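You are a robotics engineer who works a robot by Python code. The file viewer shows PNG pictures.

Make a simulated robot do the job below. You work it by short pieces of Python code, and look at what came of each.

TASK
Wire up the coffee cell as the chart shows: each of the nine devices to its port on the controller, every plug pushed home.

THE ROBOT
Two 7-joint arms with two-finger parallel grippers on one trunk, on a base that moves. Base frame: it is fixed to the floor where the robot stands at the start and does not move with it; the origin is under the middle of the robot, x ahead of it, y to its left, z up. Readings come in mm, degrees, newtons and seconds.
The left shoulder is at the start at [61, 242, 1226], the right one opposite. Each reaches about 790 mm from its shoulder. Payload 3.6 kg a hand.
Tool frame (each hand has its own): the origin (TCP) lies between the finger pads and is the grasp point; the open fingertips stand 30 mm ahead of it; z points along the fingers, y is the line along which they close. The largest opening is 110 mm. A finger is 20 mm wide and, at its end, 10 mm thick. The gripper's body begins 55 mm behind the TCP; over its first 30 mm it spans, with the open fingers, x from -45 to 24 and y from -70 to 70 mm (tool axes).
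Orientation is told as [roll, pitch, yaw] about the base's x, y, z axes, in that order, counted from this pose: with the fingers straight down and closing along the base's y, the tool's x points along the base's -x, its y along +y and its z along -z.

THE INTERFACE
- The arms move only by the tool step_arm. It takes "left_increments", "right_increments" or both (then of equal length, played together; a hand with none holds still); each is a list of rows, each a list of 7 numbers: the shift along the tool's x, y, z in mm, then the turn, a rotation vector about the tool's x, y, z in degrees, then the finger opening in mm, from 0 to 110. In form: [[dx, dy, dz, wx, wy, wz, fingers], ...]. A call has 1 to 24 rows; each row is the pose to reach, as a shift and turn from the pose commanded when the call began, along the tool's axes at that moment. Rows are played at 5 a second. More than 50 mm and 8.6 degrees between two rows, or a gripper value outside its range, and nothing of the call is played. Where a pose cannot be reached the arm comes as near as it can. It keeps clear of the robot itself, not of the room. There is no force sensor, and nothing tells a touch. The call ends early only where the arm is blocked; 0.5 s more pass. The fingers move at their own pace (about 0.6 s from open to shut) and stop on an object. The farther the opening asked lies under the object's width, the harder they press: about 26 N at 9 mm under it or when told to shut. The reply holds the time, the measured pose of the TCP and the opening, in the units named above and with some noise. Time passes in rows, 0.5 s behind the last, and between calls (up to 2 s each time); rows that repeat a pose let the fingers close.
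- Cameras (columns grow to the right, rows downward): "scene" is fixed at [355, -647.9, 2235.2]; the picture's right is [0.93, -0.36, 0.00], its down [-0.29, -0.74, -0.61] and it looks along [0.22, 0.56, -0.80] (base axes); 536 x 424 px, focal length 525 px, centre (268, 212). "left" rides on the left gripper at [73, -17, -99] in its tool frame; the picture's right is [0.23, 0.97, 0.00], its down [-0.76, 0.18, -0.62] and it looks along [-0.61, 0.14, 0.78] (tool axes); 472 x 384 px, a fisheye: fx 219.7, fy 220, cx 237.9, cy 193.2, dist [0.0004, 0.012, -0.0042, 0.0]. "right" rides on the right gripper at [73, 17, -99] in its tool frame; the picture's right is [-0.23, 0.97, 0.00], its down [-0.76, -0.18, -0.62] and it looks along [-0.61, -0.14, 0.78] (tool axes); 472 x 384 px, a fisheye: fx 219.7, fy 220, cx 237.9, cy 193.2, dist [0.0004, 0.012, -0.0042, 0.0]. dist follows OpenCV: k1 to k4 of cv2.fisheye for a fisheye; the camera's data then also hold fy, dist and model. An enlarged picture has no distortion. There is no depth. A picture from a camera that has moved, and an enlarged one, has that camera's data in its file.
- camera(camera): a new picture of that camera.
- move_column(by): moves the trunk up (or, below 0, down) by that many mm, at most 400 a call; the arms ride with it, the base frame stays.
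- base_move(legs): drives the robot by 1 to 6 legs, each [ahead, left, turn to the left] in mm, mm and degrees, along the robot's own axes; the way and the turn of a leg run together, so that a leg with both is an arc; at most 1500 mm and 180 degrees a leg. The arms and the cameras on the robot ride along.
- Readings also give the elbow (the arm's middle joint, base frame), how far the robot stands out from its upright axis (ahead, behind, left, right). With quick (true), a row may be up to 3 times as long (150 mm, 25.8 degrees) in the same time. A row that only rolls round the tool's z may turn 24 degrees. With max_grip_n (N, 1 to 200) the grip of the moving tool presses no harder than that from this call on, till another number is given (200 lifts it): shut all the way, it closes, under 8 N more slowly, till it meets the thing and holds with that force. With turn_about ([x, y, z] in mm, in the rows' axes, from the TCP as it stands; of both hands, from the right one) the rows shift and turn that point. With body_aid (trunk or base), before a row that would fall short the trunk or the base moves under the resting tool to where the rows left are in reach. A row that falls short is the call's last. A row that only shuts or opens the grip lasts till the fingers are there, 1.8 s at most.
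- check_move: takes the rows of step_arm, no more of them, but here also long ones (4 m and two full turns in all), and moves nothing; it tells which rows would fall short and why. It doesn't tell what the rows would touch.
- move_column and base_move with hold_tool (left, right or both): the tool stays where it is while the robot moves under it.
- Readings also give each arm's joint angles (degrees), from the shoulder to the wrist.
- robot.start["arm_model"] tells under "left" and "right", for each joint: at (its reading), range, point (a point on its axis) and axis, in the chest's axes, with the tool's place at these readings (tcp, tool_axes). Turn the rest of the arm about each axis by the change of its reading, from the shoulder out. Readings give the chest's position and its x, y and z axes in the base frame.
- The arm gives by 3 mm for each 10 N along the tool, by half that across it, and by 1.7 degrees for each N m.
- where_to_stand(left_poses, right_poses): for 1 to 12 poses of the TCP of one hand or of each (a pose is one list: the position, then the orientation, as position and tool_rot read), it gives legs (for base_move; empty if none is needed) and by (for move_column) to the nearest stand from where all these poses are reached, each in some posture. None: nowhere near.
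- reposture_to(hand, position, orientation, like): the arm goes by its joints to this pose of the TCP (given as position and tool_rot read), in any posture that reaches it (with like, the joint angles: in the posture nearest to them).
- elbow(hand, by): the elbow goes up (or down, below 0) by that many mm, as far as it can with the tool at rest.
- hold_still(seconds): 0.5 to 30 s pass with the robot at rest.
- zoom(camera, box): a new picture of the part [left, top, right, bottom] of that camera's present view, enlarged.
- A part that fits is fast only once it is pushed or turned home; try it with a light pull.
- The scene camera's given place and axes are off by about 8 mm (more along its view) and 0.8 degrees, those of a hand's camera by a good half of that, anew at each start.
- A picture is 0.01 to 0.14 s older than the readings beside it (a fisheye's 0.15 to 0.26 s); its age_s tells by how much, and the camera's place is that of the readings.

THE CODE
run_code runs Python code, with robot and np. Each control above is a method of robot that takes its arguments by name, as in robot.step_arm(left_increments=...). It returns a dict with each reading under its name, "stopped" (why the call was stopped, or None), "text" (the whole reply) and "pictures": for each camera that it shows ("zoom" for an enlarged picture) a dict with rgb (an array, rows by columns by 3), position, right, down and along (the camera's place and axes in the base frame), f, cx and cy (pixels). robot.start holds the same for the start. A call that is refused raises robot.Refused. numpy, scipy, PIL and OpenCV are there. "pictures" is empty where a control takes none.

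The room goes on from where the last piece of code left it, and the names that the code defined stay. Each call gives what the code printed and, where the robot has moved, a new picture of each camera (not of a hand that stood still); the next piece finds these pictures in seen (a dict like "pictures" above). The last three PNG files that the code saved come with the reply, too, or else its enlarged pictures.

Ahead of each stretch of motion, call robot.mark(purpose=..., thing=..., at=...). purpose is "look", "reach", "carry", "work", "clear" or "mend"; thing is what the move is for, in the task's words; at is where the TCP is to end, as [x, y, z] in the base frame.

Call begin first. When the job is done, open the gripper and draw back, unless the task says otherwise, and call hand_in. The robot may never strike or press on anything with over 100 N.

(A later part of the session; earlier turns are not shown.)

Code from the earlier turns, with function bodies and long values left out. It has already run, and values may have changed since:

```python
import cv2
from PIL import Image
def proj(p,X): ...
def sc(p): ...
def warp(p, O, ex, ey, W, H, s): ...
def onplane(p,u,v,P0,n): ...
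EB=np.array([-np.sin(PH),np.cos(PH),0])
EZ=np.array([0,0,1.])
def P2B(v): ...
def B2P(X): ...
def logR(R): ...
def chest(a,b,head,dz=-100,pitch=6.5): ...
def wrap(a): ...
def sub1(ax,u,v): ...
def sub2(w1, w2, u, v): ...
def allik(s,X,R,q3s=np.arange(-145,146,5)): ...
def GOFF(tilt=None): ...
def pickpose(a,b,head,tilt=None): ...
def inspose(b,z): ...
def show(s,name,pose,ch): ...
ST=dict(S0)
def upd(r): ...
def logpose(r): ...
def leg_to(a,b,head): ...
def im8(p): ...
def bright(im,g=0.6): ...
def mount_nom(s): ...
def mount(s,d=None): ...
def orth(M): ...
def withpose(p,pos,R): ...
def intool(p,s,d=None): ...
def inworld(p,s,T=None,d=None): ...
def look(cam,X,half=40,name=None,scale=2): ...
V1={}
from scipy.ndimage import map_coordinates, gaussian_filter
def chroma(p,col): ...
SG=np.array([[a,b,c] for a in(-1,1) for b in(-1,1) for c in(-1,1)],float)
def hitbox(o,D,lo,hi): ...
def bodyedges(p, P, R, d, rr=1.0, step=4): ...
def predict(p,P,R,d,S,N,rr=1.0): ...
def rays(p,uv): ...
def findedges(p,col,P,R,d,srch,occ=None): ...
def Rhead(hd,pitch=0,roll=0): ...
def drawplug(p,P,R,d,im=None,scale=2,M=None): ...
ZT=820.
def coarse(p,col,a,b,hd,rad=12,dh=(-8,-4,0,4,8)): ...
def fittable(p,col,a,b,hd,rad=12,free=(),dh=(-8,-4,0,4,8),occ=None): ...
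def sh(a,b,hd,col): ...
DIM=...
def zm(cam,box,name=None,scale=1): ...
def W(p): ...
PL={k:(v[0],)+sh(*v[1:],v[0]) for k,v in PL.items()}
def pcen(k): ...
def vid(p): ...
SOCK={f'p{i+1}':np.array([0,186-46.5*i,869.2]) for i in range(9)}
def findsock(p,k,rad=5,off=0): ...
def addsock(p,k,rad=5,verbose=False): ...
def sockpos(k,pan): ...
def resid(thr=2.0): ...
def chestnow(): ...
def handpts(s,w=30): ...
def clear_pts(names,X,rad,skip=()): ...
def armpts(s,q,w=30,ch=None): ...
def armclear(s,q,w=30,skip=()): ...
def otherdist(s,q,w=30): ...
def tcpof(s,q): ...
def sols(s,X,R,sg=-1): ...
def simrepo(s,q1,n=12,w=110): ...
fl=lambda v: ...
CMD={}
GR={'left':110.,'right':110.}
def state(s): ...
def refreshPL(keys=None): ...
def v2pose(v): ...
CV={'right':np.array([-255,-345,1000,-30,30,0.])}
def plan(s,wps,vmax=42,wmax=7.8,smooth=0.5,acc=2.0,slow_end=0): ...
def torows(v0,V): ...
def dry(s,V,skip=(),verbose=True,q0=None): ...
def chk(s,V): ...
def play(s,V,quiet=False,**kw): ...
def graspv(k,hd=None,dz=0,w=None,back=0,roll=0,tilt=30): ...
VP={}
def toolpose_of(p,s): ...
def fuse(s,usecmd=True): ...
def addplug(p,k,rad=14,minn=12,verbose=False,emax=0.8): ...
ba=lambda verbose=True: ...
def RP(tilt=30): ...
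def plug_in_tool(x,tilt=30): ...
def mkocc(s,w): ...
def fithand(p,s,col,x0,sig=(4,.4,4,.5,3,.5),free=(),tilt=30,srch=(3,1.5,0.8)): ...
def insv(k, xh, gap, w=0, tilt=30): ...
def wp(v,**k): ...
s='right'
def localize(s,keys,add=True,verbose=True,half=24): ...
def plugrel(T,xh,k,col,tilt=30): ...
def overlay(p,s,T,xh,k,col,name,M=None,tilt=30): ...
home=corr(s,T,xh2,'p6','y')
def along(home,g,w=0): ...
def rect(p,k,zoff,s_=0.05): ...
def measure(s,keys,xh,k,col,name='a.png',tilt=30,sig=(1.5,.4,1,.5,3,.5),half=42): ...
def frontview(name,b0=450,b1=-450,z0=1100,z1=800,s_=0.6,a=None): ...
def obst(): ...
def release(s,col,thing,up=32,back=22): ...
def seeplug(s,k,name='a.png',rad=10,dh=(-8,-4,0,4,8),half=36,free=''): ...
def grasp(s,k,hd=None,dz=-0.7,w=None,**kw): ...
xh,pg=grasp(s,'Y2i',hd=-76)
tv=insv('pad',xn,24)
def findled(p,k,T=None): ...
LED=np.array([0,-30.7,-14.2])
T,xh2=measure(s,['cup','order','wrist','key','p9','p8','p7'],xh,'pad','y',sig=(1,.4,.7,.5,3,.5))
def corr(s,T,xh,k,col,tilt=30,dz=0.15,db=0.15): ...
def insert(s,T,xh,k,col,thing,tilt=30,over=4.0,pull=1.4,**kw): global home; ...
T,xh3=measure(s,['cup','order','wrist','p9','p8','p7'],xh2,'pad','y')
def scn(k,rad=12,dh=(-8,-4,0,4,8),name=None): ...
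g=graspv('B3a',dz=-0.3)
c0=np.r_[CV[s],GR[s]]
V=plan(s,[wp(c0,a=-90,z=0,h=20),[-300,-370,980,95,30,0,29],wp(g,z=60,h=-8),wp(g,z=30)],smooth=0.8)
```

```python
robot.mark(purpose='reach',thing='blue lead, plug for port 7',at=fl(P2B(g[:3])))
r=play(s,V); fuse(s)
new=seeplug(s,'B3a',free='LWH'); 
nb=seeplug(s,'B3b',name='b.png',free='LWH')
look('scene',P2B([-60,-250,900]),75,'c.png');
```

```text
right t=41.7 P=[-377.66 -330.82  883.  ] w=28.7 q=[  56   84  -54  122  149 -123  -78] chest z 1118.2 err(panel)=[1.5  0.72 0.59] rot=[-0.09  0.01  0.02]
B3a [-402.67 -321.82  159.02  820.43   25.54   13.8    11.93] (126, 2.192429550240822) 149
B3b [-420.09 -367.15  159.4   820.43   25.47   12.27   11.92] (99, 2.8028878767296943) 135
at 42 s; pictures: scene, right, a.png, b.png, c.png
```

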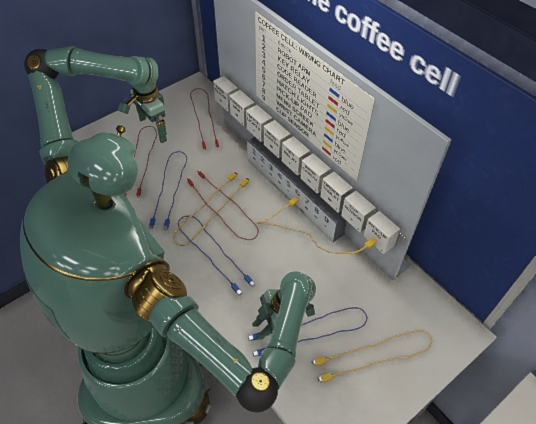

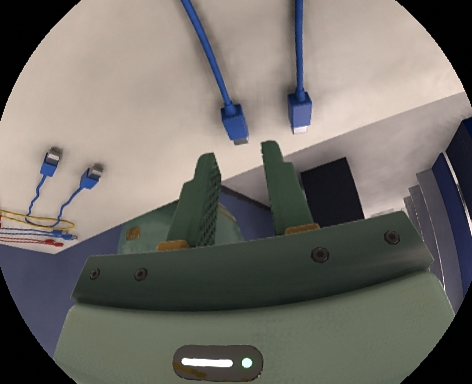

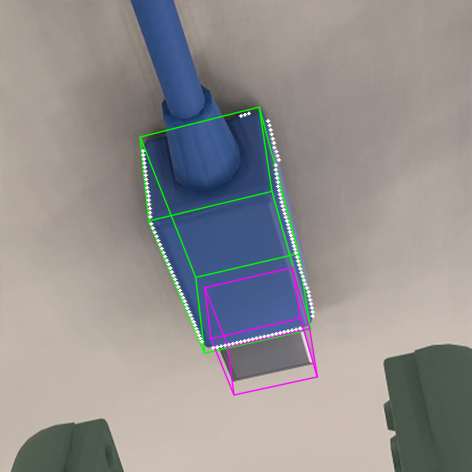

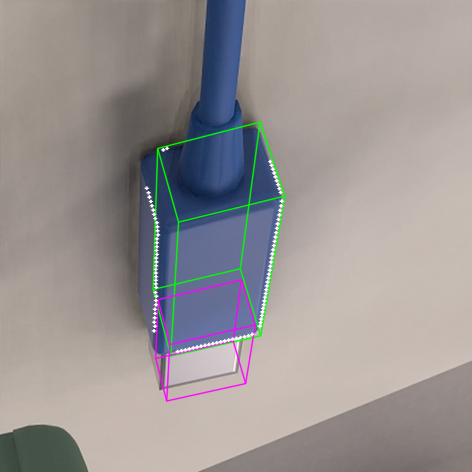

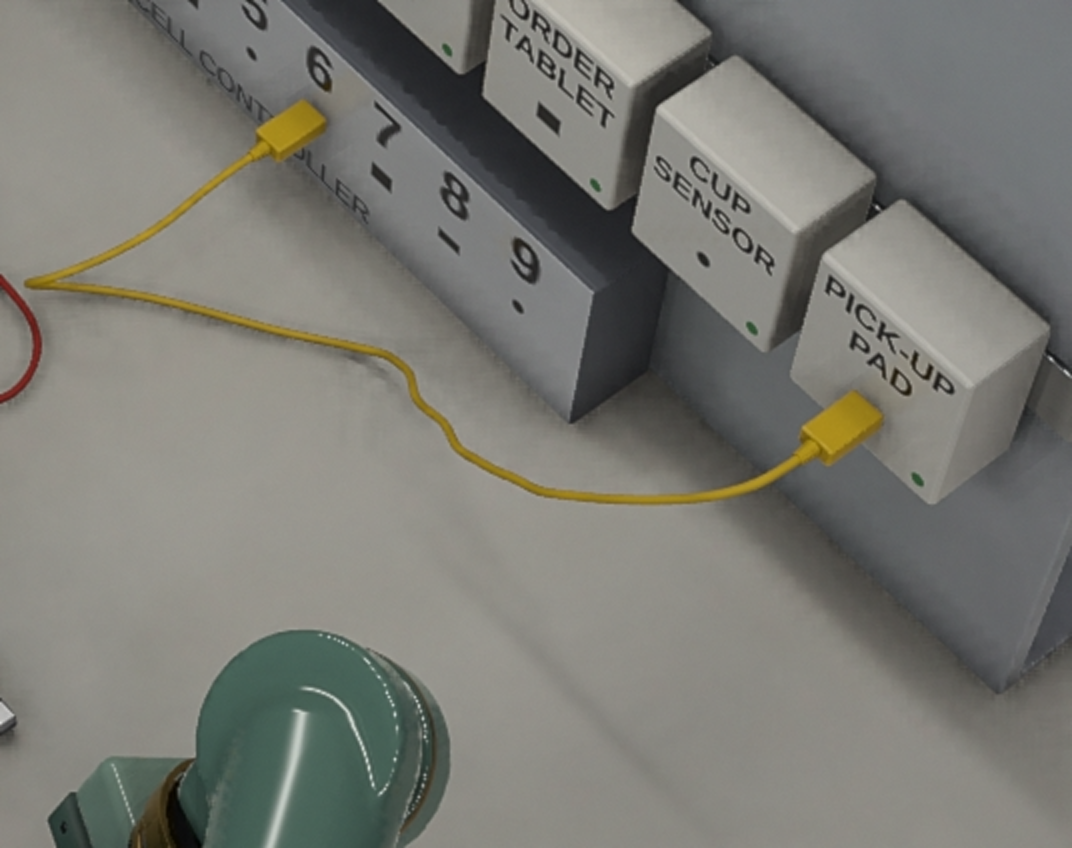

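```python
def chroma(p,col):
    k='_d'+col
    if k not in p:
        a=np.asarray(p['rgb']).astype(float); R_,G_,B_=a[...,0],a[...,1],a[...,2]
        p[k]=gaussian_filter({'r':R_-np.maximum(G_,B_),'y':(R_+G_)/2-B_,'b':B_-np.maximum(R_,G_)}[col],0.6)
    return p[k]
THR={'b':0.085,'r':0.22,'y':0.35}
_fe=findedges
def findedges(p,col,P,R,d,srch,occ=None):
    if col=='y': return _fe(p,col,P,R,d,srch,occ)
    S,N=bodyedges(p,P,R,d); uv=predict(p,P,R,d,S,N); o=(p['position']-P)@R; D=rays(p,uv)@R
    ok=np.ones(len(S),bool)
    ok&=~hitbox(o,D,np.array([-d['L']-10,-4.2,-4.2]),np.array([-d['L'],4.2,4.2]))[0]
    ok&=~hitbox(o,D,np.array([-d['L']-30,-3.,-4.]),np.array([-d['L'],3.,3.]))[0]
    if o[0]>-3: ok&=~hitbox(o,D,np.array([0,-d['nw']/2-1,-d['nh']/2-1]),np.array([d['n']+1,d['nw']/2+1,d['nh']/2+1]))[0]
    if occ is not None: ok&=~occ(p,uv,P+(np.array([-d['L']/2,0,0])+S*np.array([d['L'],d['W'],d['H']])/2)@R.T)
    c=chroma(p,col); H_,W_=c.shape; t=np.arange(-srch-5,srch+5.01,0.5)
    q=uv[:,None,:]+t[None,:,None]*N[:,None,:]; ok&=(q.min((1,2))>1)&(q[...,0].max(1)<W_-2)&(q[...,1].max(1)<H_-2)
    v=map_coordinates(c,[q[...,1],q[...,0]],order=1); M=np.zeros_like(uv); a=np.asarray(p['rgb']).astype(float)
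    rgb=np.stack([map_coordinates(gaussian_filter(a[...,i],0.6),[q[...,1],q[...,0]],order=1) for i in range(3)],-1); nv=v/(rgb.mean(2)+15)
    for i in np.where(ok)[0]:
        ins=nv[i]>THR[col]; J=[j for j in range(8,len(t)-9) if ins[j-5:j+1].all() and not ins[j+1:j+7].any()]
        if not J: ok[i]=False; continue
        j=min(J,key=lambda j:abs(t[j])); w=rgb[i,j-7:j+8]; dv=w[-2:].mean(0)-w[:2].mean(0)
        if np.linalg.norm(dv)<12: ok[i]=False; continue
        f_=(w-w[:2].mean(0))@dv/(dv@dv); k=np.where((f_[:-1]<.5)&(f_[1:]>=.5))[0]
        if len(k)==0: ok[i]=False; continue
        k=k[np.argmin(abs(k-7))]; M[i]=uv[i]+N[i]*(t[j-7+k]+0.5*(.5-f_[k])/(f_[k+1]-f_[k]))
    return S[ok],N[ok],M[ok]
def coarse(p,col,a,b,hd,rad=12,dh=(-8,-4,0,4,8)):
    d=DIM[col]; c=chroma(p,col)/(np.asarray(p['rgb']).astype(float).sum(2)/3+15); m=(c>THR[col]*1.2).astype(np.float32); best=None
    for e in dh:
        R=Rhead(hd+e); P=P2B([a,b,ZT+d['H']/2]); uv=proj(p,P+(np.array([-d['L']/2,0,0])+SG*[d['L']/2-.3,d['W']/2-.2,d['H']/2-.2])@R.T)
        c0=uv.mean(0); sz=int(np.abs(uv-c0).max()+10); T=np.zeros((2*sz+1,2*sz+1),np.uint8); cv2.fillConvexPoly(T,cv2.convexHull(np.round(uv-c0+sz).astype(np.int32)),1)
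        T=T*2.-cv2.dilate(T,np.ones((11,11),np.uint8)); s_=cv2.filter2D(m,-1,T.astype(np.float32),borderType=cv2.BORDER_CONSTANT)
        yy,xx=np.mgrid[:m.shape[0],:m.shape[1]]; px=rad*p['f']/((P-p['position'])@p['along']); s_[np.hypot(xx-c0[0],yy-c0[1])>px]=-1e9
        j,i=np.unravel_index(np.argmax(s_),s_.shape)
        if best is None or s_[j,i]>best[0]:
            u0=proj(p,P)+[i-c0[0],j-c0[1]]; q=B2P(onplane(p,u0[0],u0[1],P,EZ)); best=(s_[j,i],q[0],q[1],hd+e)
    return best[1:]
new=seeplug(s,'B3a',free='LWH'); nb=seeplug(s,'B3b',name='b.png',free='LWH')
for k in ('B2a','B2b'):
    print(k,fittable(W(V1['b']),*PL[k],free='LWH')[::3]); seeplug(s,k,name=None,free='LWH',half=22)
for k in ('R2a','R2b'): print(k,fittable(W(V1['r']),*PL[k],free='LWH')[::3])
```

```text
B3a [-401.93 -322.57  159.2   820.43   24.63   14.32   12.65] (128, 0.29893693624889806) 150
B3b [-419.11 -366.16  159.18  820.43   25.04   14.42   12.33] (121, 0.2403260326342288) 143
B2a (array([-302.17, -178.99,  -89.34,  820.43,   25.61,   14.61,   12.84]), (61, 0.27987966536153913))
B2a [-303.09 -180.8   -89.18  820.43   23.38   14.08   13.63] (42, 1.0185518253288162) 112
B2b (array([-350.3 , -178.15,  -89.46,  820.43,   25.67,   14.65,   12.65]), (66, 0.21155685977681196))
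B2b [-349.86 -182.12  -88.75  820.43   25.04   14.36   12.79] (65, 0.540966795992446) 131
R2a (array([-180.01,  284.4 ,   93.57,  820.43,   27.64,   12.03,   12.57]), (54, 0.20224344794604085))
R2b (array([-228.16,  277.91,   85.53,  820.43,   27.84,   11.88,   12.68]), (57, 0.7195987731814353))
at 42 s; pictures: a.png, b.png
```

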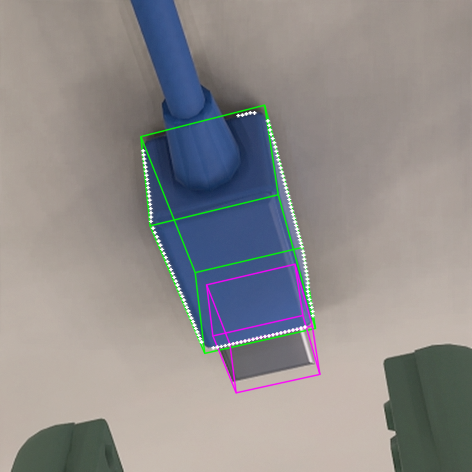

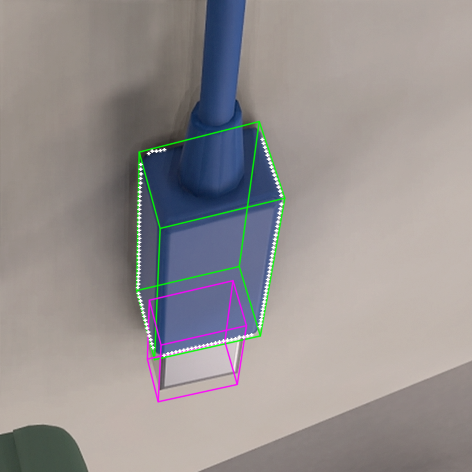

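```python
DIM['b'].update(L=25.3,W=14.6,H=12.65); DIM['r'].update(L=27.6,W=11.9,H=11.9)
def seeplug(s,k,name='a.png',rad=10,dh=(-8,-4,0,4,8),half=36,free='z',mix=0.5):
    p=look(s,pcen(k),half); q=W(p); x,m,M,e=fittable(q,*PL[k],rad=rad,dh=dh,free=free); 
    # blend the table height from the plug's size with the known one
    zz=ZT+mix*(x[3]-ZT); P=m[0]; u=proj(q,P); Pn=B2P(onplane(q,u[0],u[1],[0,0,zz+m[2]['H']/2],EZ))
    print(k,x[:4],e,len(bodyedges(q,*m)[0]),'->',Pn[:2]); DZ[k]=zz-ZT
    if name: Image.fromarray(drawplug(q,*m,M=M,scale=1)).save(name)
    return (PL[k][0],Pn[0],Pn[1],x[2])
DZ={}
PL['B3a']=seeplug(s,'B3a',None); PL['B3b']=seeplug(s,'B3b',None)
xh,pg=grasp(s,'B3a',dz=-0.3+DZ['B3a'])
print(fithand(pg,s,'b',xh,sig=(3,.4,.5,.5,.1,.5),free='LWH')[0])
xn=xh.copy(); xn[3:6]=0
tv=insv('p7',xn,25); c0=np.r_[CV[s],0]
V=plan(s,[wp(c0,z=50,a=10,h=-12),[-280,-240,940,75,30,0,0],wp(tv,a=-90,z=25,h=10,b=-10),wp(tv,a=-30,z=3),tv],smooth=0.7); dry(s,V); print(chk(s,V)['text'])
```

```text
B3a [-404.18 -321.38  159.13  818.59] (129, 0.3195121971712658) 151 -> [-403.11 -321.94]
B3b [-421.08 -365.88  159.1   818.7 ] (123, 0.2240084808012587) 144 -> [-419.94 -366.04]
rows 5 ikerr 0.2 margin 16 qend [  52   82  -56  120  142 -119  -83] other 553 {'table': (0.1, 'tip', 3)}
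right t=43.3 P=[-376.98 -331.34  851.4 ] w=14.0 q=[  52   82  -56  120  142 -119  -83] chest z 1118.2 err(panel)=[ 0.01  0.57 -0.09] rot=[-0.17  0.11 -0.13]
x0 [ 27.96   0.   -24.73] fit [ 29.38   0.08 -24.12   0.06  -0.21   0.2 ] (62, 0.112)
[ 29.44   0.03 -24.12   0.06  -0.21   0.18  25.43  14.52  12.62]
rows 24 ikerr 0.2 margin 12 qend [  80   28  -69   96   77 -104   92] other 310 {'table': (7.6, 'tip', 0), 'devs': (46.9, 'box', 23), 'ctrl': (30.5, 'tip', 23)}
every row is in reach
at 43 s; pictures: scene, right, b.png
```

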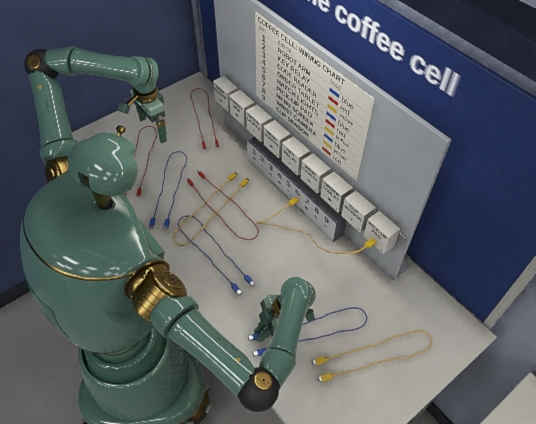

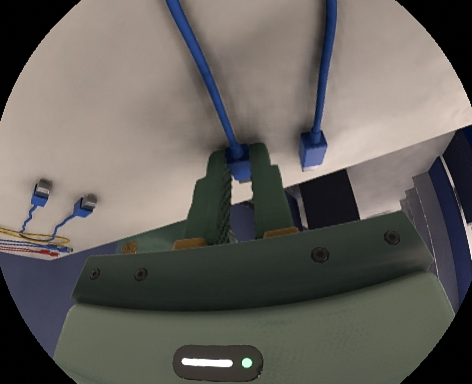

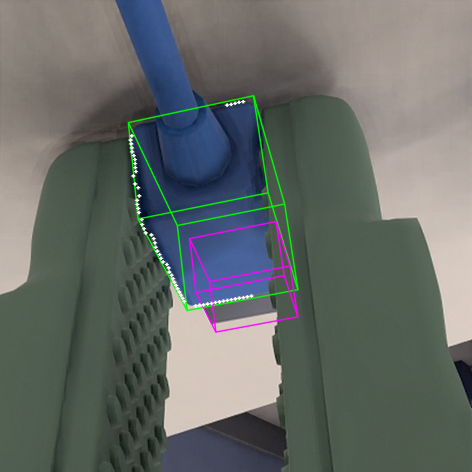

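```python
X,R=CMD[s]; pz=look(s,X+R@(plug_in_tool(xh)[0]-plug_in_tool(xh)[1][:,0]*16),24)
Image.fromarray(cv2.resize(bright(im8(pz),0.5),None,fx=2,fy=2,interpolation=cv2.INTER_CUBIC)).save('a.png')
def mkocc(s,w):
    sg=-1 if s=='left' else 1
    def occ(p,uv,X):
        D=rays(p,uv); lo=np.array([-11,w/2-1.0,-60.]); hi=np.array([9.6,w/2+14,31.])
        if sg<0: lo[1],hi[1]=-hi[1],-lo[1]
        hit,tn=hitbox(p['position'],D,lo,hi); return hit&(tn<np.linalg.norm(X-p['position'],axis=1)+0.5)
    return occ
for sig in ((3,.1,5,.3,2,.3),(3,.1,5,.3,.2,.3)):
    x,m,M,e,q=fithand(pz,s,'b',np.r_[xh[:3],0,0,0],sig=sig,srch=(2,1,.6)); print(x,e)
Image.fromarray(drawplug(q,*m,M=M,im=cv2.resize(bright(im8(pz),0.5),None,fx=2,fy=2,interpolation=cv2.INTER_CUBIC))).save('b.png')
print(seeplug(s,'B3b',None), B2P(VP[vid(pz)][0])-CV[s][:3])
```

```text
[ 28.8    0.13 -23.8   -0.08  -0.39  -0.03  25.3   14.6   12.65] (95, 0.133)
[ 28.22   0.22 -23.55  -0.1   -0.05  -0.1   25.3   14.6   12.65] (95, 0.127)
B3b [-421.53 -365.71  158.3   820.71] (120, 0.4947976348918712) 152 -> [-421.81 -365.67]
('b', np.float64(-421.80829569411486), np.float64(-365.6733669774629), np.float64(158.29964857949014)) [-0.02  0.12 -0.07]
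at 43 s; pictures: a.png, b.png
```

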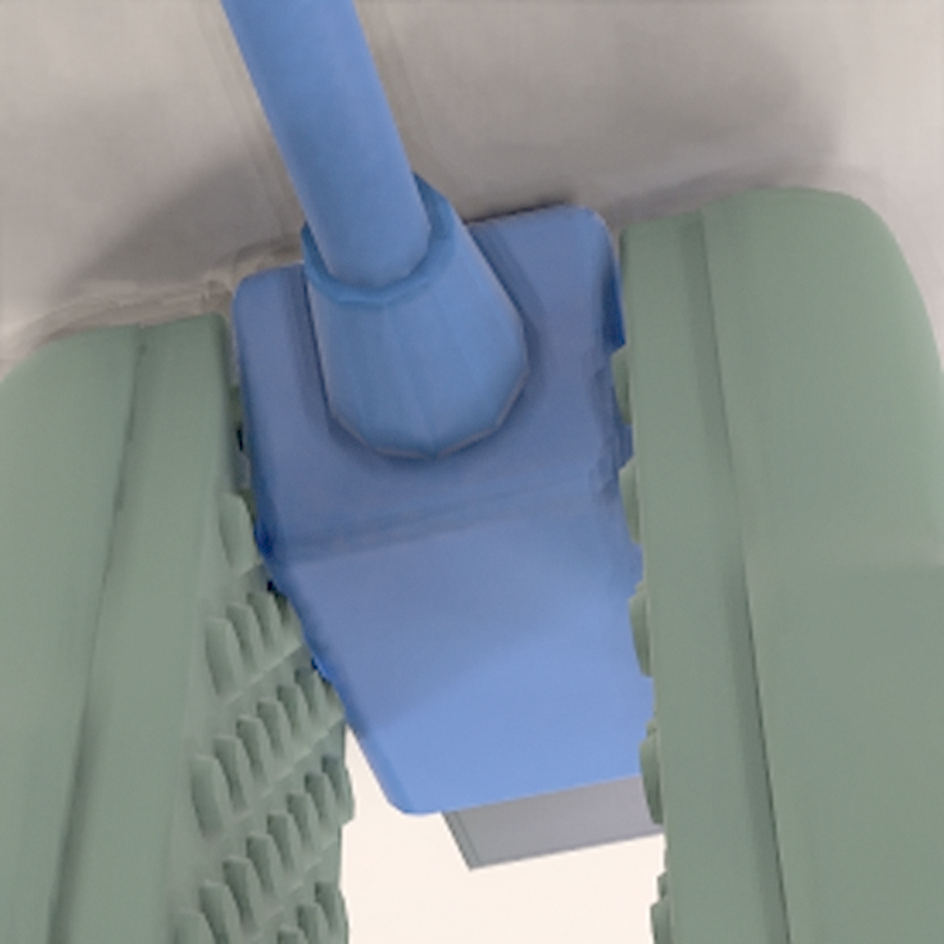

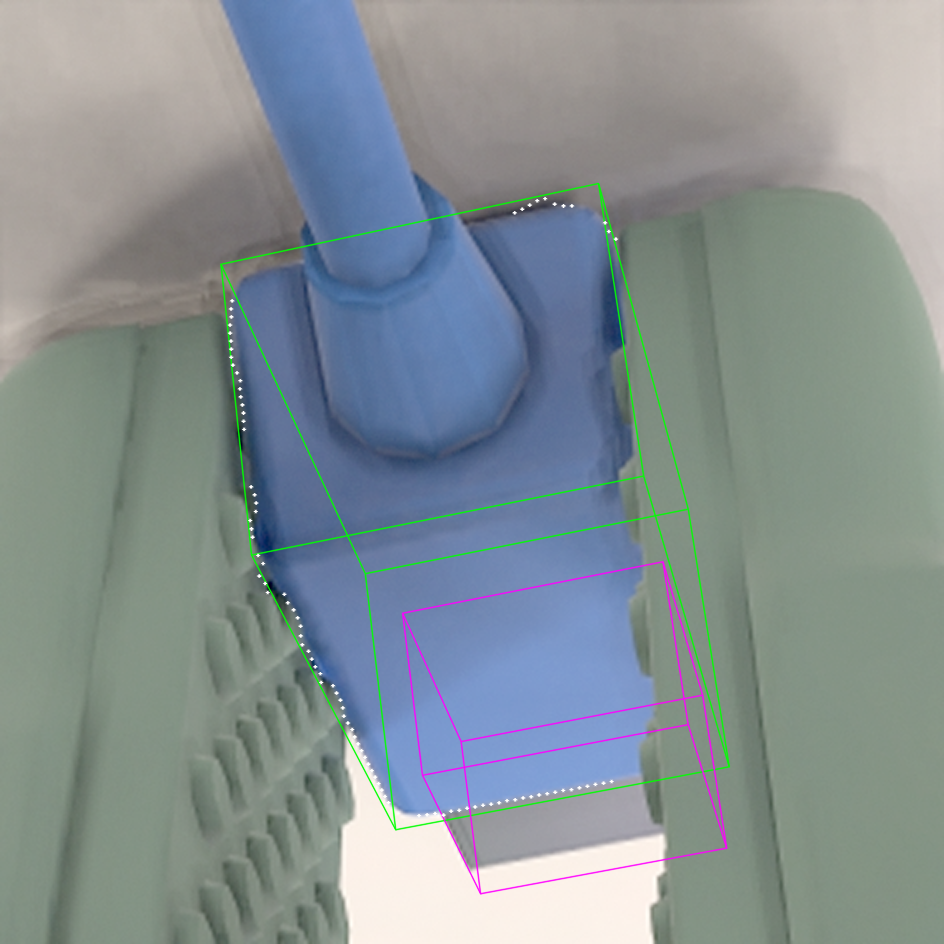

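```python
def findedges(p,col,P,R,d,srch,occ=None):
    if col=='y': return _fe(p,col,P,R,d,srch,occ)
    S,N=bodyedges(p,P,R,d); uv=predict(p,P,R,d,S,N); o=(p['position']-P)@R; D=rays(p,uv)@R
    ok=np.ones(len(S),bool)
    ok&=~hitbox(o,D,np.array([-d['L']-9,-3.9,-3.9]),np.array([-d['L'],3.9,3.9]))[0]
    ok&=~hitbox(o,D,np.array([-d['L']-30,-3.,-4.]),np.array([-d['L'],3.,3.]))[0]
    if o[0]>-3: ok&=~hitbox(o,D,np.array([0,-d['nw']/2-1,-d['nh']/2-1]),np.array([d['n']+1,d['nw']/2+1,d['nh']/2+1]))[0]
    if occ is not None: ok&=~occ(p,uv,P+(np.array([-d['L']/2,0,0])+S*np.array([d['L'],d['W'],d['H']])/2)@R.T)
    a=np.asarray(p['rgb']).astype(float); c=gaussian_filter(a[...,2 if col=='b' else 0]-a[...,1],0.7); I=gaussian_filter(a.mean(2),0.7)
    H_,W_=c.shape; t=np.arange(-srch-4,srch+4.01,0.5); Tn=np.c_[-N[:,1],N[:,0]]
    q=uv[:,None,:]+t[None,:,None]*N[:,None,:]; ok&=(q.min((1,2))>2)&(q[...,0].max(1)<W_-3)&(q[...,1].max(1)<H_-3)
    smp=lambda im:np.mean([map_coordinates(im,[q[...,1]+k*Tn[:,1:2],q[...,0]+k*Tn[:,0:1]],order=1) for k in (-1.5,0,1.5)],0)
    v=smp(c); iv=smp(I); nv=v/(iv+15); M=np.zeros_like(uv); ti=0.1 if col=='b' else 0.25
    for i in np.where(ok)[0]:
        g=nv[i,:-8]-nv[i,8:]; g=np.where((nv[i,:-8]>ti)&(nv[i,8:]<0.5*nv[i,:-8])&(nv[i,8:]<ti*1.6),g,0); k=np.argmax(g)
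        if g[k]<ti or k<2 or k>len(g)-3: ok[i]=False; continue
        w=v[i,k-2:k+11]; mid=(w[:2].mean()+w[-2:].mean())/2; j=np.where((w[:-1]>=mid)&(w[1:]<mid))[0]
        if len(j)==0 or w[:2].mean()-w[-2:].mean()<8: ok[i]=False; continue
        j=j[np.argmin(abs(j-6))]; M[i]=uv[i]+N[i]*(t[k-2+j]+0.5*(w[j]-mid)/(w[j]-w[j+1]))
    return S[ok],N[ok],M[ok]
for sig in ((3,.1,5,.3,2,.3),(3,.1,5,.3,.2,.3),(3,.4,5,.3,2,.3)):
    x,m,M,e,q=fithand(pz,s,'b',np.r_[xh[:3],0,0,0],sig=sig,srch=(2,1,.6)); print(x,e)
Image.fromarray(drawplug(q,*m,M=M,im=cv2.resize(bright(im8(pz),0.5),None,fx=2,fy=2,interpolation=cv2.INTER_CUBIC))).save('b.png')
print(seeplug(s,'B3b','a.png')); seeplug(s,'B3b',None,free='LWH')
for k in ('B2a','B2b'): print(k,fittable(W(V1['b']),*PL[k],free='LWH')[::3])
for k in ('R2a','R2b'): print(k,fittable(W(V1['r']),*PL[k],free='LWH')[::3])
```

```text
[ 29.44   0.06 -24.16  -0.23  -0.21  -0.1   25.3   14.6   12.65] (102, 0.069)
[ 29.25   0.08 -24.08  -0.27  -0.04  -0.14  25.3   14.6   12.65] (102, 0.068)
[ 28.95   0.15 -23.94  -0.2    0.12  -0.13  25.3   14.6   12.65] (103, 0.068)
B3b [-421.74 -365.68  158.23  820.63] (123, 0.22149889938005277) 151 -> [-421.94 -365.65]
('b', np.float64(-421.94222687591963), np.float64(-365.64846184018995), np.float64(158.23292533270933))
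B3b [-422.41 -365.59  158.4   820.43] (123, 0.1672474629004062) 151 -> [-422.41 -365.59]
B2a (array([-302.22, -178.89,  -89.24,  820.43,   25.54,   14.55,   12.96]), (62, 0.11348800019884327))
B2b (array([-350.46, -177.87,  -89.51,  820.43,   25.44,   14.63,   13.26]), (69, 0.10264868054013782))
R2a (array([-179.35,  284.22,   93.56,  820.43,   27.62,   11.76,   11.38]), (52, 0.08391109805809098))
R2b (array([-227.82,  277.67,   85.53,  820.43,   27.65,   11.58,   12.03]), (56, 0.08526120175841409))
at 43 s; pictures: b.png, a.png
```

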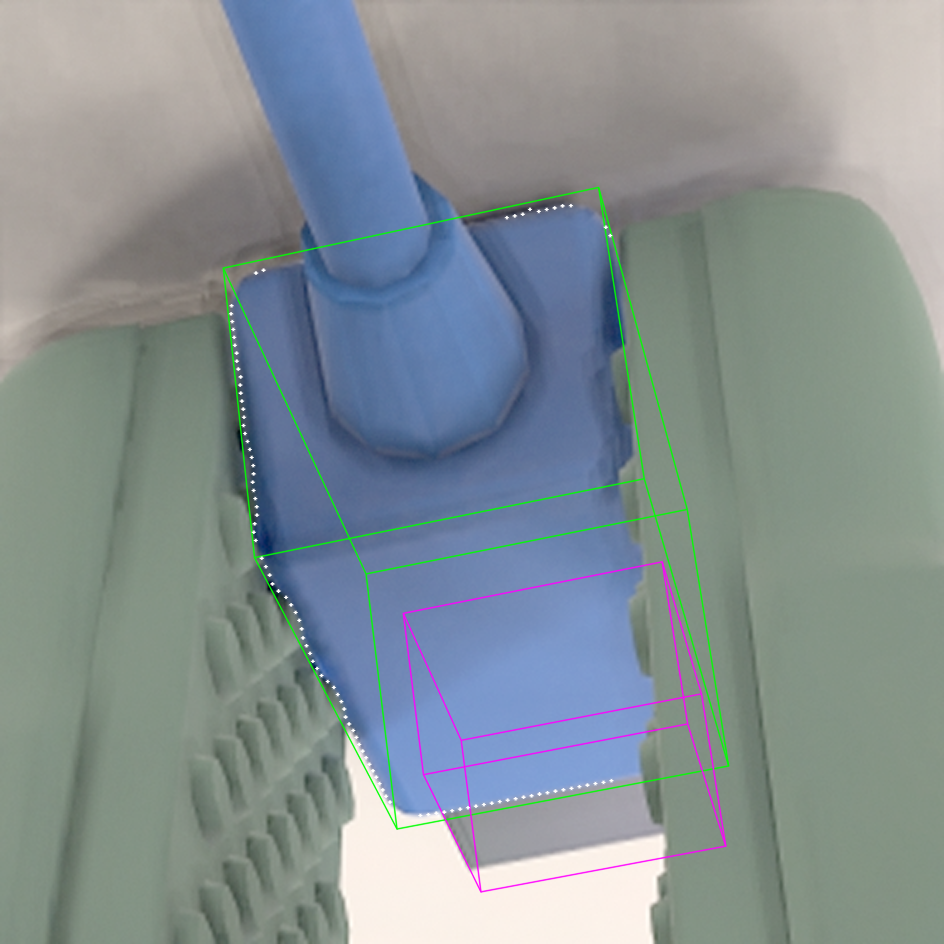

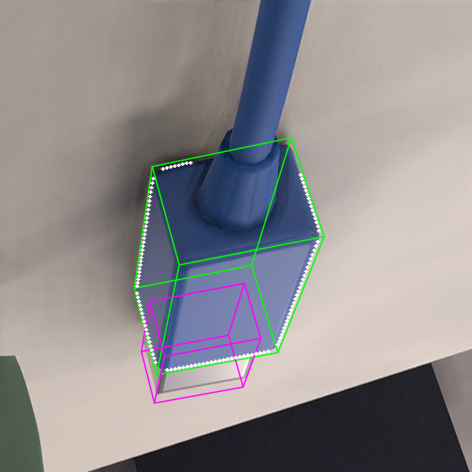

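```python
DIM['b'].update(L=25.45,W=14.65,H=12.75); DIM['r'].update(L=27.7,W=11.75,H=11.75)
x,m,M,e,q=fithand(pz,s,'b',np.array([29.5,0,-24.5,0,0,0]),sig=(3,.15,.5,.3,1,.3),srch=(2,1,.6)); print(x,e); xh=x[:6]
def settle(V): return np.r_[V[:-1],[V[-1]*0.85+V[-2]*0.15],[V[-1]]]
xn=xh.copy(); xn[3:6]=0
tv=insv('p7',xn,24); c0=np.r_[CV[s],0]
V=settle(plan(s,[wp(c0,z=50,a=10,h=-12),[-280,-240,940,75,30,0,0],wp(tv,a=-90,z=25,h=10,b=-10),wp(tv,a=-30,z=3),tv],smooth=0.7,wmax=8.3,vmax=45)); dry(s,V)
robot.mark(purpose='carry',thing='blue lead, plug for port 7',at=fl(P2B(tv[:3])))
r=play(s,V); fuse(s)
HS=(1,.15,.4,.4,3,.4)
T,xh2=measure(s,['p2','p3','p4','p5','p8','p9','wrist','order','key'],xh,'p7','b',sig=HS,half=32)
```

```text
[ 29.91   0.02 -24.45  -0.21   0.11  -0.12  25.45  14.65  12.75] (102, 0.068)
rows 24 ikerr 0.2 margin 13 qend [  80   28  -69   95   77 -104   92] other 310 {'table': (7.7, 'tip', 0), 'devs': (46.4, 'box', 23), 'ctrl': (30.0, 'tip', 23)}
right t=48.4 P=[-61.46 -90.56 895.6 ] w=14.1 q=[  81   28  -70   95   78 -103   92] chest z 1119.5 err(panel)=[1.13 0.6  1.06] rot=[0.02 0.22 0.03]
loc ['p2', 'p3', 'p4', 'p5', 'p9'] rms 0.25 true-cmd [-2.   0.1  1.4] [0.06 0.11 0.03]
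hand [ 29.79   0.21 -24.67  -0.6    0.31   0.53] (90, 0.078) 
 shoulder [-26.17   0.34   1.12] tip [-12.67   0.47   1.02] ang [-0.55  0.42  0.56]
at 48 s; pictures: scene, right, a.png
```

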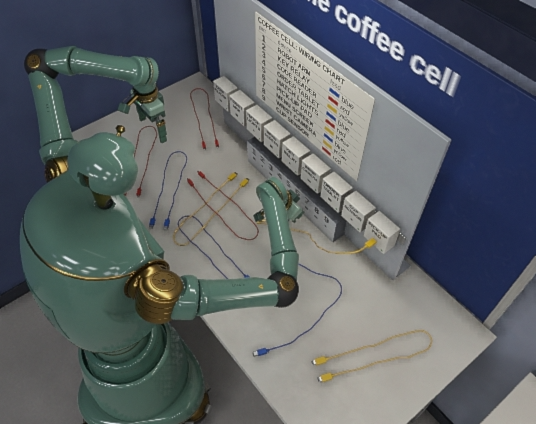

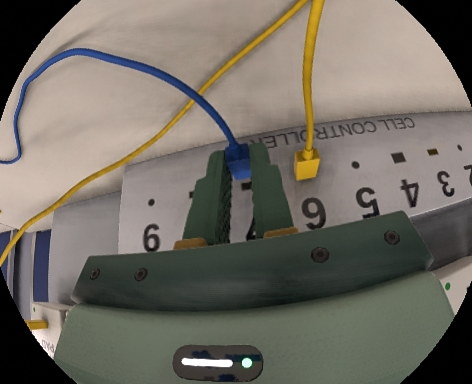

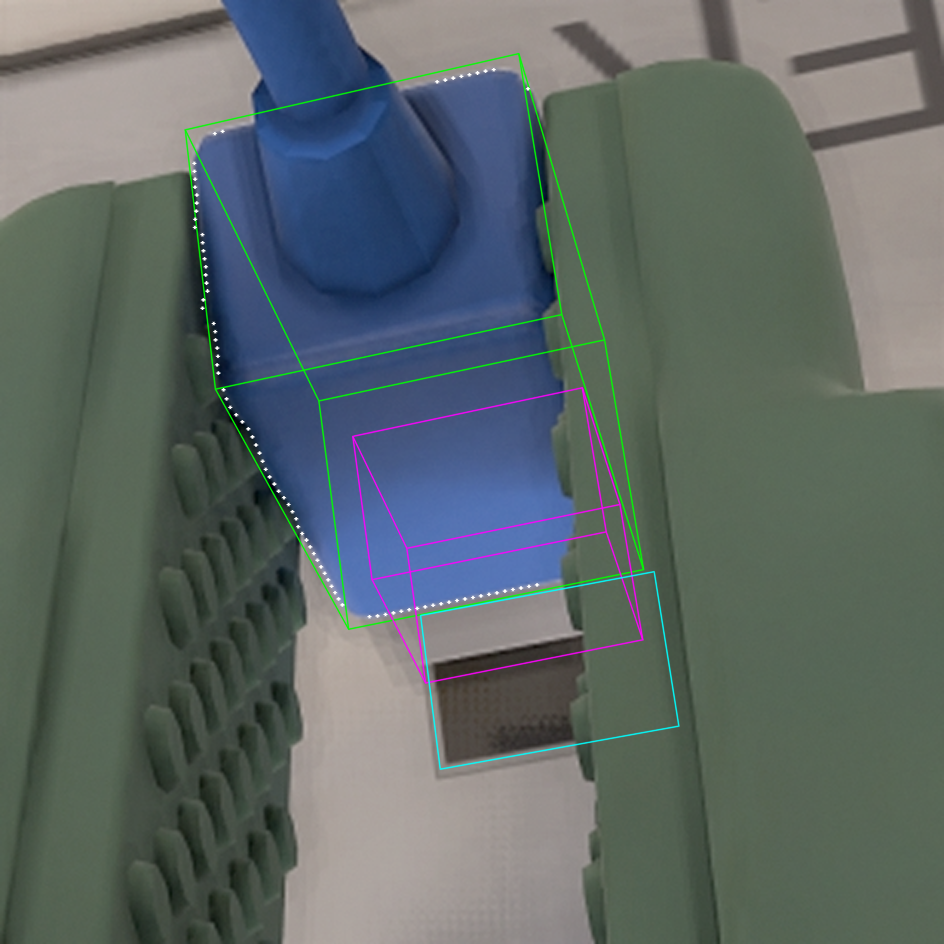

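```python
insert(s,T,xh2,'p7','b','blue plug into port 7, then a light pull',db=0.05,dz=0.1)
T,xh3=measure(s,['p2','p3','p4','p5','p9'],xh2,'p7','b',sig=HS,half=32)
```

```text
right t=51.7 P=[-38.69 -90.27 893.8 ] w=14.0 q=[  81   26  -69   89   76 -100   88] chest z 1119.5 err(panel)=[-0.69  1.16  0.5 ] rot=[-0.21  0.27  0.12]
loc ['p3', 'p4', 'p5', 'p9'] rms 0.19 true-cmd [-0.53  0.66  0.82] [-0.22  0.29  0.14]
hand [ 30.32   0.02 -24.32  -0.33  -2.07   0.27] (92, 0.053) 
 shoulder [ 0.52  0.27 -0.23] tip [14.01  0.27  0.29] ang [-0.17 -2.2   0.02]
at 52 s; pictures: scene, right, a.png
```

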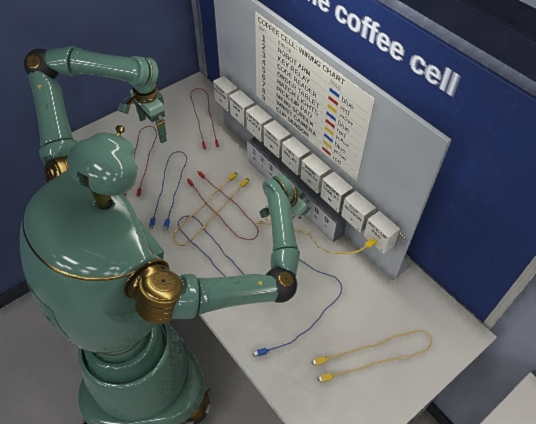

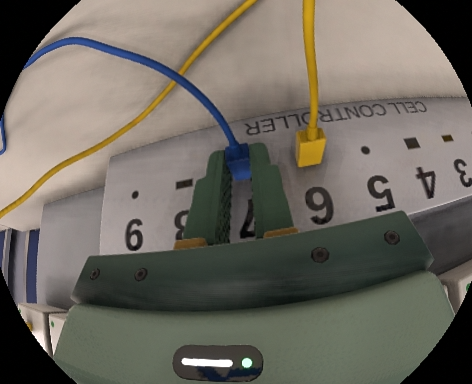

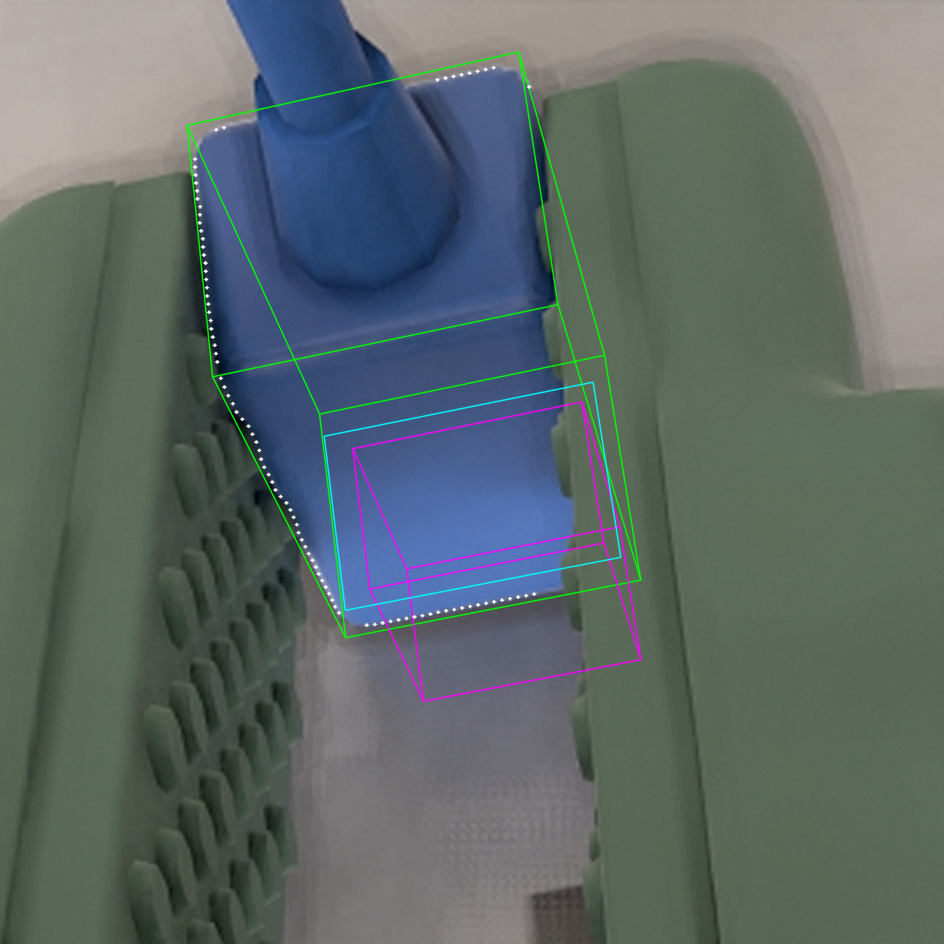

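```python
release(s,'b','blue plug in port 7')
n_=scn('Y3a'); 
g=graspv('Y3a',dz=-0.7); print(g)
c0=np.r_[CV[s],GR[s]]
V=settle(plan(s,[wp(c0,a=-80,z=30,h=15,b=-30),[-230,-380,965,95,30,0,30],wp(g,z=55,h=-8),wp(g,z=28)],smooth=0.8,wmax=8.3,vmax=45)); dry(s,V); t_=chk(s,V)['text']; print(t_)
assert 'every row' in t_
robot.mark(purpose='reach',thing='yellow lead, plug for port 8',at=fl(P2B(g[:3])))
r=play(s,V); fuse(s)
new=seeplug(s,'Y3a'); nb=seeplug(s,'Y3b',None)
look('scene',P2B([-100,-200,860]),75,'c.png');
```

```text
scene Y3a [-314.7  -484.08  158.05] (32, 0.1317485058918324) 47 was [-314.3 -484.3  158.1]
[-288.39 -494.7   852.01  158.13   30.      0.     30.75]
rows 23 ikerr 0.2 margin 1 qend [  83   75  -78   75  154 -142 -102] other 316 {'ctrl': (36.2, 'tip', 0), 'devs': (50.8, 'box', 0), 'table': (28.6, 'tip', 22)}
every row is in reach
right t=58.3 P=[-287.98 -493.51  880.2 ] w=30.2 q=[  78   76  -71   76  155 -145  -99] chest z 1117.0 err(panel)=[0.41 1.19 0.19] rot=[ 0.25 -0.12  0.12]
Y3a [-315.31 -483.92  158.39  818.71] (139, 0.28827954480805373) 165 -> [-314.3  -484.46]
Y3b [-332.29 -528.88  158.2   819.56] (130, 0.27539512967789564) 156 -> [-331.7  -528.96]
at 58 s; pictures: scene, right, a.png, c.png
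```

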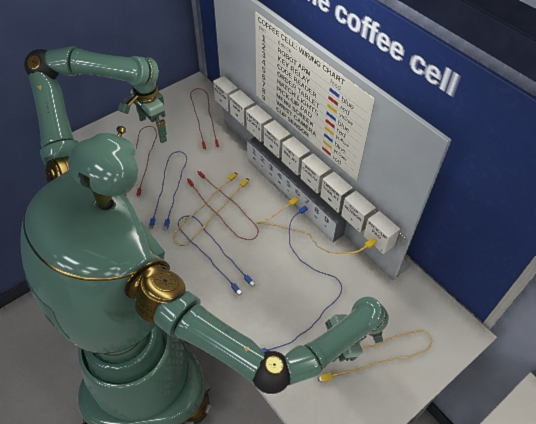

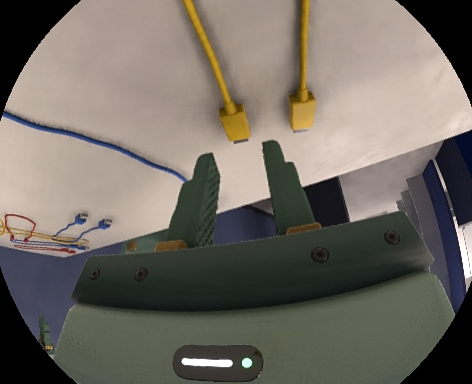

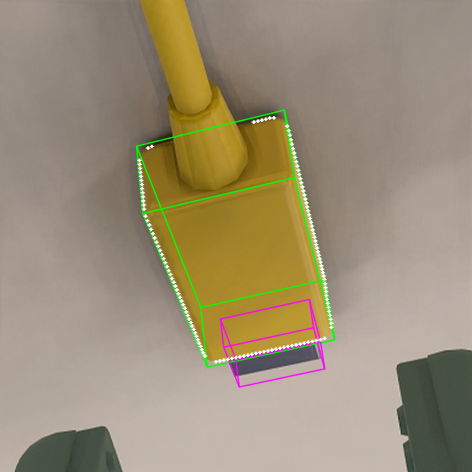

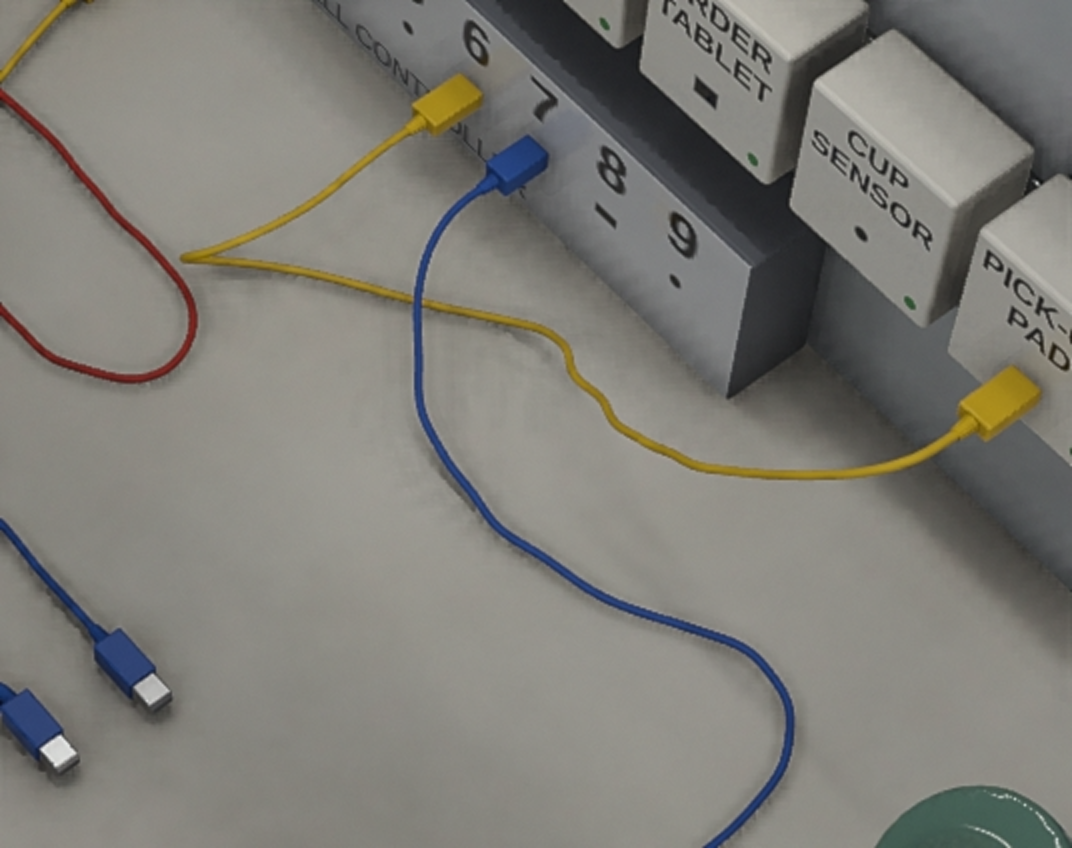

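```python
PL['Y3a']=new; PL['Y3b']=nb
def grasp(s,k,hd=None,dz=-0.5,w=None,name=None,**kw):
    g=graspv(k,hd=hd,dz=dz+DZ.get(k,0),w=GR[s] if w is None else w,**kw); Vc=g.copy(); Vc[6]=0
    V=np.r_[plan(s,[g],vmax=20,acc=1.5),[Vc]]; dry(s,V,verbose=False)
    r=play(s,V); fuse(s); col=PL[k][0]; tilt=g[4]; t=np.radians(tilt)
    x0=np.array([30*np.sin(t)+10*np.cos(t)+4.3+kw.get('back',0),0,-(g[2]-ZT-DZ.get(k,0)-DIM[col]['H']/2),0,0,0.]); X,R=CMD[s]
    p=look(s,X+R@plug_in_tool(x0,tilt)[0],34); xh,m,M,e,q=fithand(p,s,col,x0,sig=(3,.15,.7,.4,2,.4),tilt=tilt); print('x0',x0[:3],'fit',xh[:6],e)
    if name: Image.fromarray(drawplug(q,*m,M=M,scale=1)).save(name)
    ok=abs(ST[s+'_width']-(DIM[col]['W']-0.8))<1.2 and np.abs(xh[:3]-x0[:3]).max()<4 and np.abs(xh[3:6]).max()<4
    if not ok: Image.fromarray(drawplug(q,*m,M=M,scale=2)).save('b.png')
    assert ok,'grasp looks wrong'
    return xh[:6],p
def go(s,wps,purpose,thing,at=None,**kw):
    kw={**dict(smooth=0.7,wmax=8.3,vmax=45),**kw}; V=settle(plan(s,wps,**kw)); dry(s,V); t_=chk(s,V)['text']
    assert 'every row' in t_,t_
    robot.mark(purpose=purpose,thing=thing,at=fl(P2B((V[-1] if at is None else at)[:3]))); r=play(s,V); fuse(s); return r
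xh,pg=grasp(s,'Y3a')
xn=xh.copy(); xn[3:6]=0
tv=insv('p8',xn,21); c0=np.r_[CV[s],0]
go(s,[wp(c0,z=50,a=5,h=-12),[-260,-300,940,75,30,0,0],wp(tv,a=-110,z=30,h=12,b=-10),wp(tv,a=-30,z=6),tv],'carry','yellow lead, plug for port 8')
T,xh2=measure(s,['p3','p4','p5','p9','wrist','order','cup'],xh,'p8','y',sig=HS,half=34)
```

```text
right t=59.8 P=[-289.39 -495.38  851.8 ] w=15.9 q=[  73   74  -69   74  148 -139 -105] chest z 1117.0 err(panel)=[-1.09 -0.63  0.45] rot=[ 0.16 -0.11 -0.19]
x0 [ 27.96   0.   -27.01] fit [ 27.02   0.61 -24.35   0.31  -0.18   0.71] (100, 0.169)
rows 24 ikerr 0.2 margin 4 qend [ 88  37 -80  97  80 -92  88] other 356 {'table': (7.7, 'tip', 0), 'devs': (40.7, 'box', 23), 'ctrl': (24.0, 'tip', 23)}
right t=64.9 P=[ -55.13 -136.8   892.4 ] w=15.9 q=[ 87  37 -79  97  80 -93  88] chest z 1117.4 err(panel)=[ 1.47  0.97 -2.05] rot=[-0.14 -0.15 -0.02]
loc ['p3', 'p4', 'p5'] rms 0.21 true-cmd [ 0.09  0.21 -1.3 ] [ 0.   -0.08  0.02]
hand [ 28.48   0.17 -25.43   0.18  -0.72   0.65] (99, 0.092) 
 shoulder [-19.42  -0.22  -2.34] tip [-9.92 -0.11 -2.2 ] ang [ 0.19 -0.8   0.67]
at 65 s; pictures: scene, right, a.png
```

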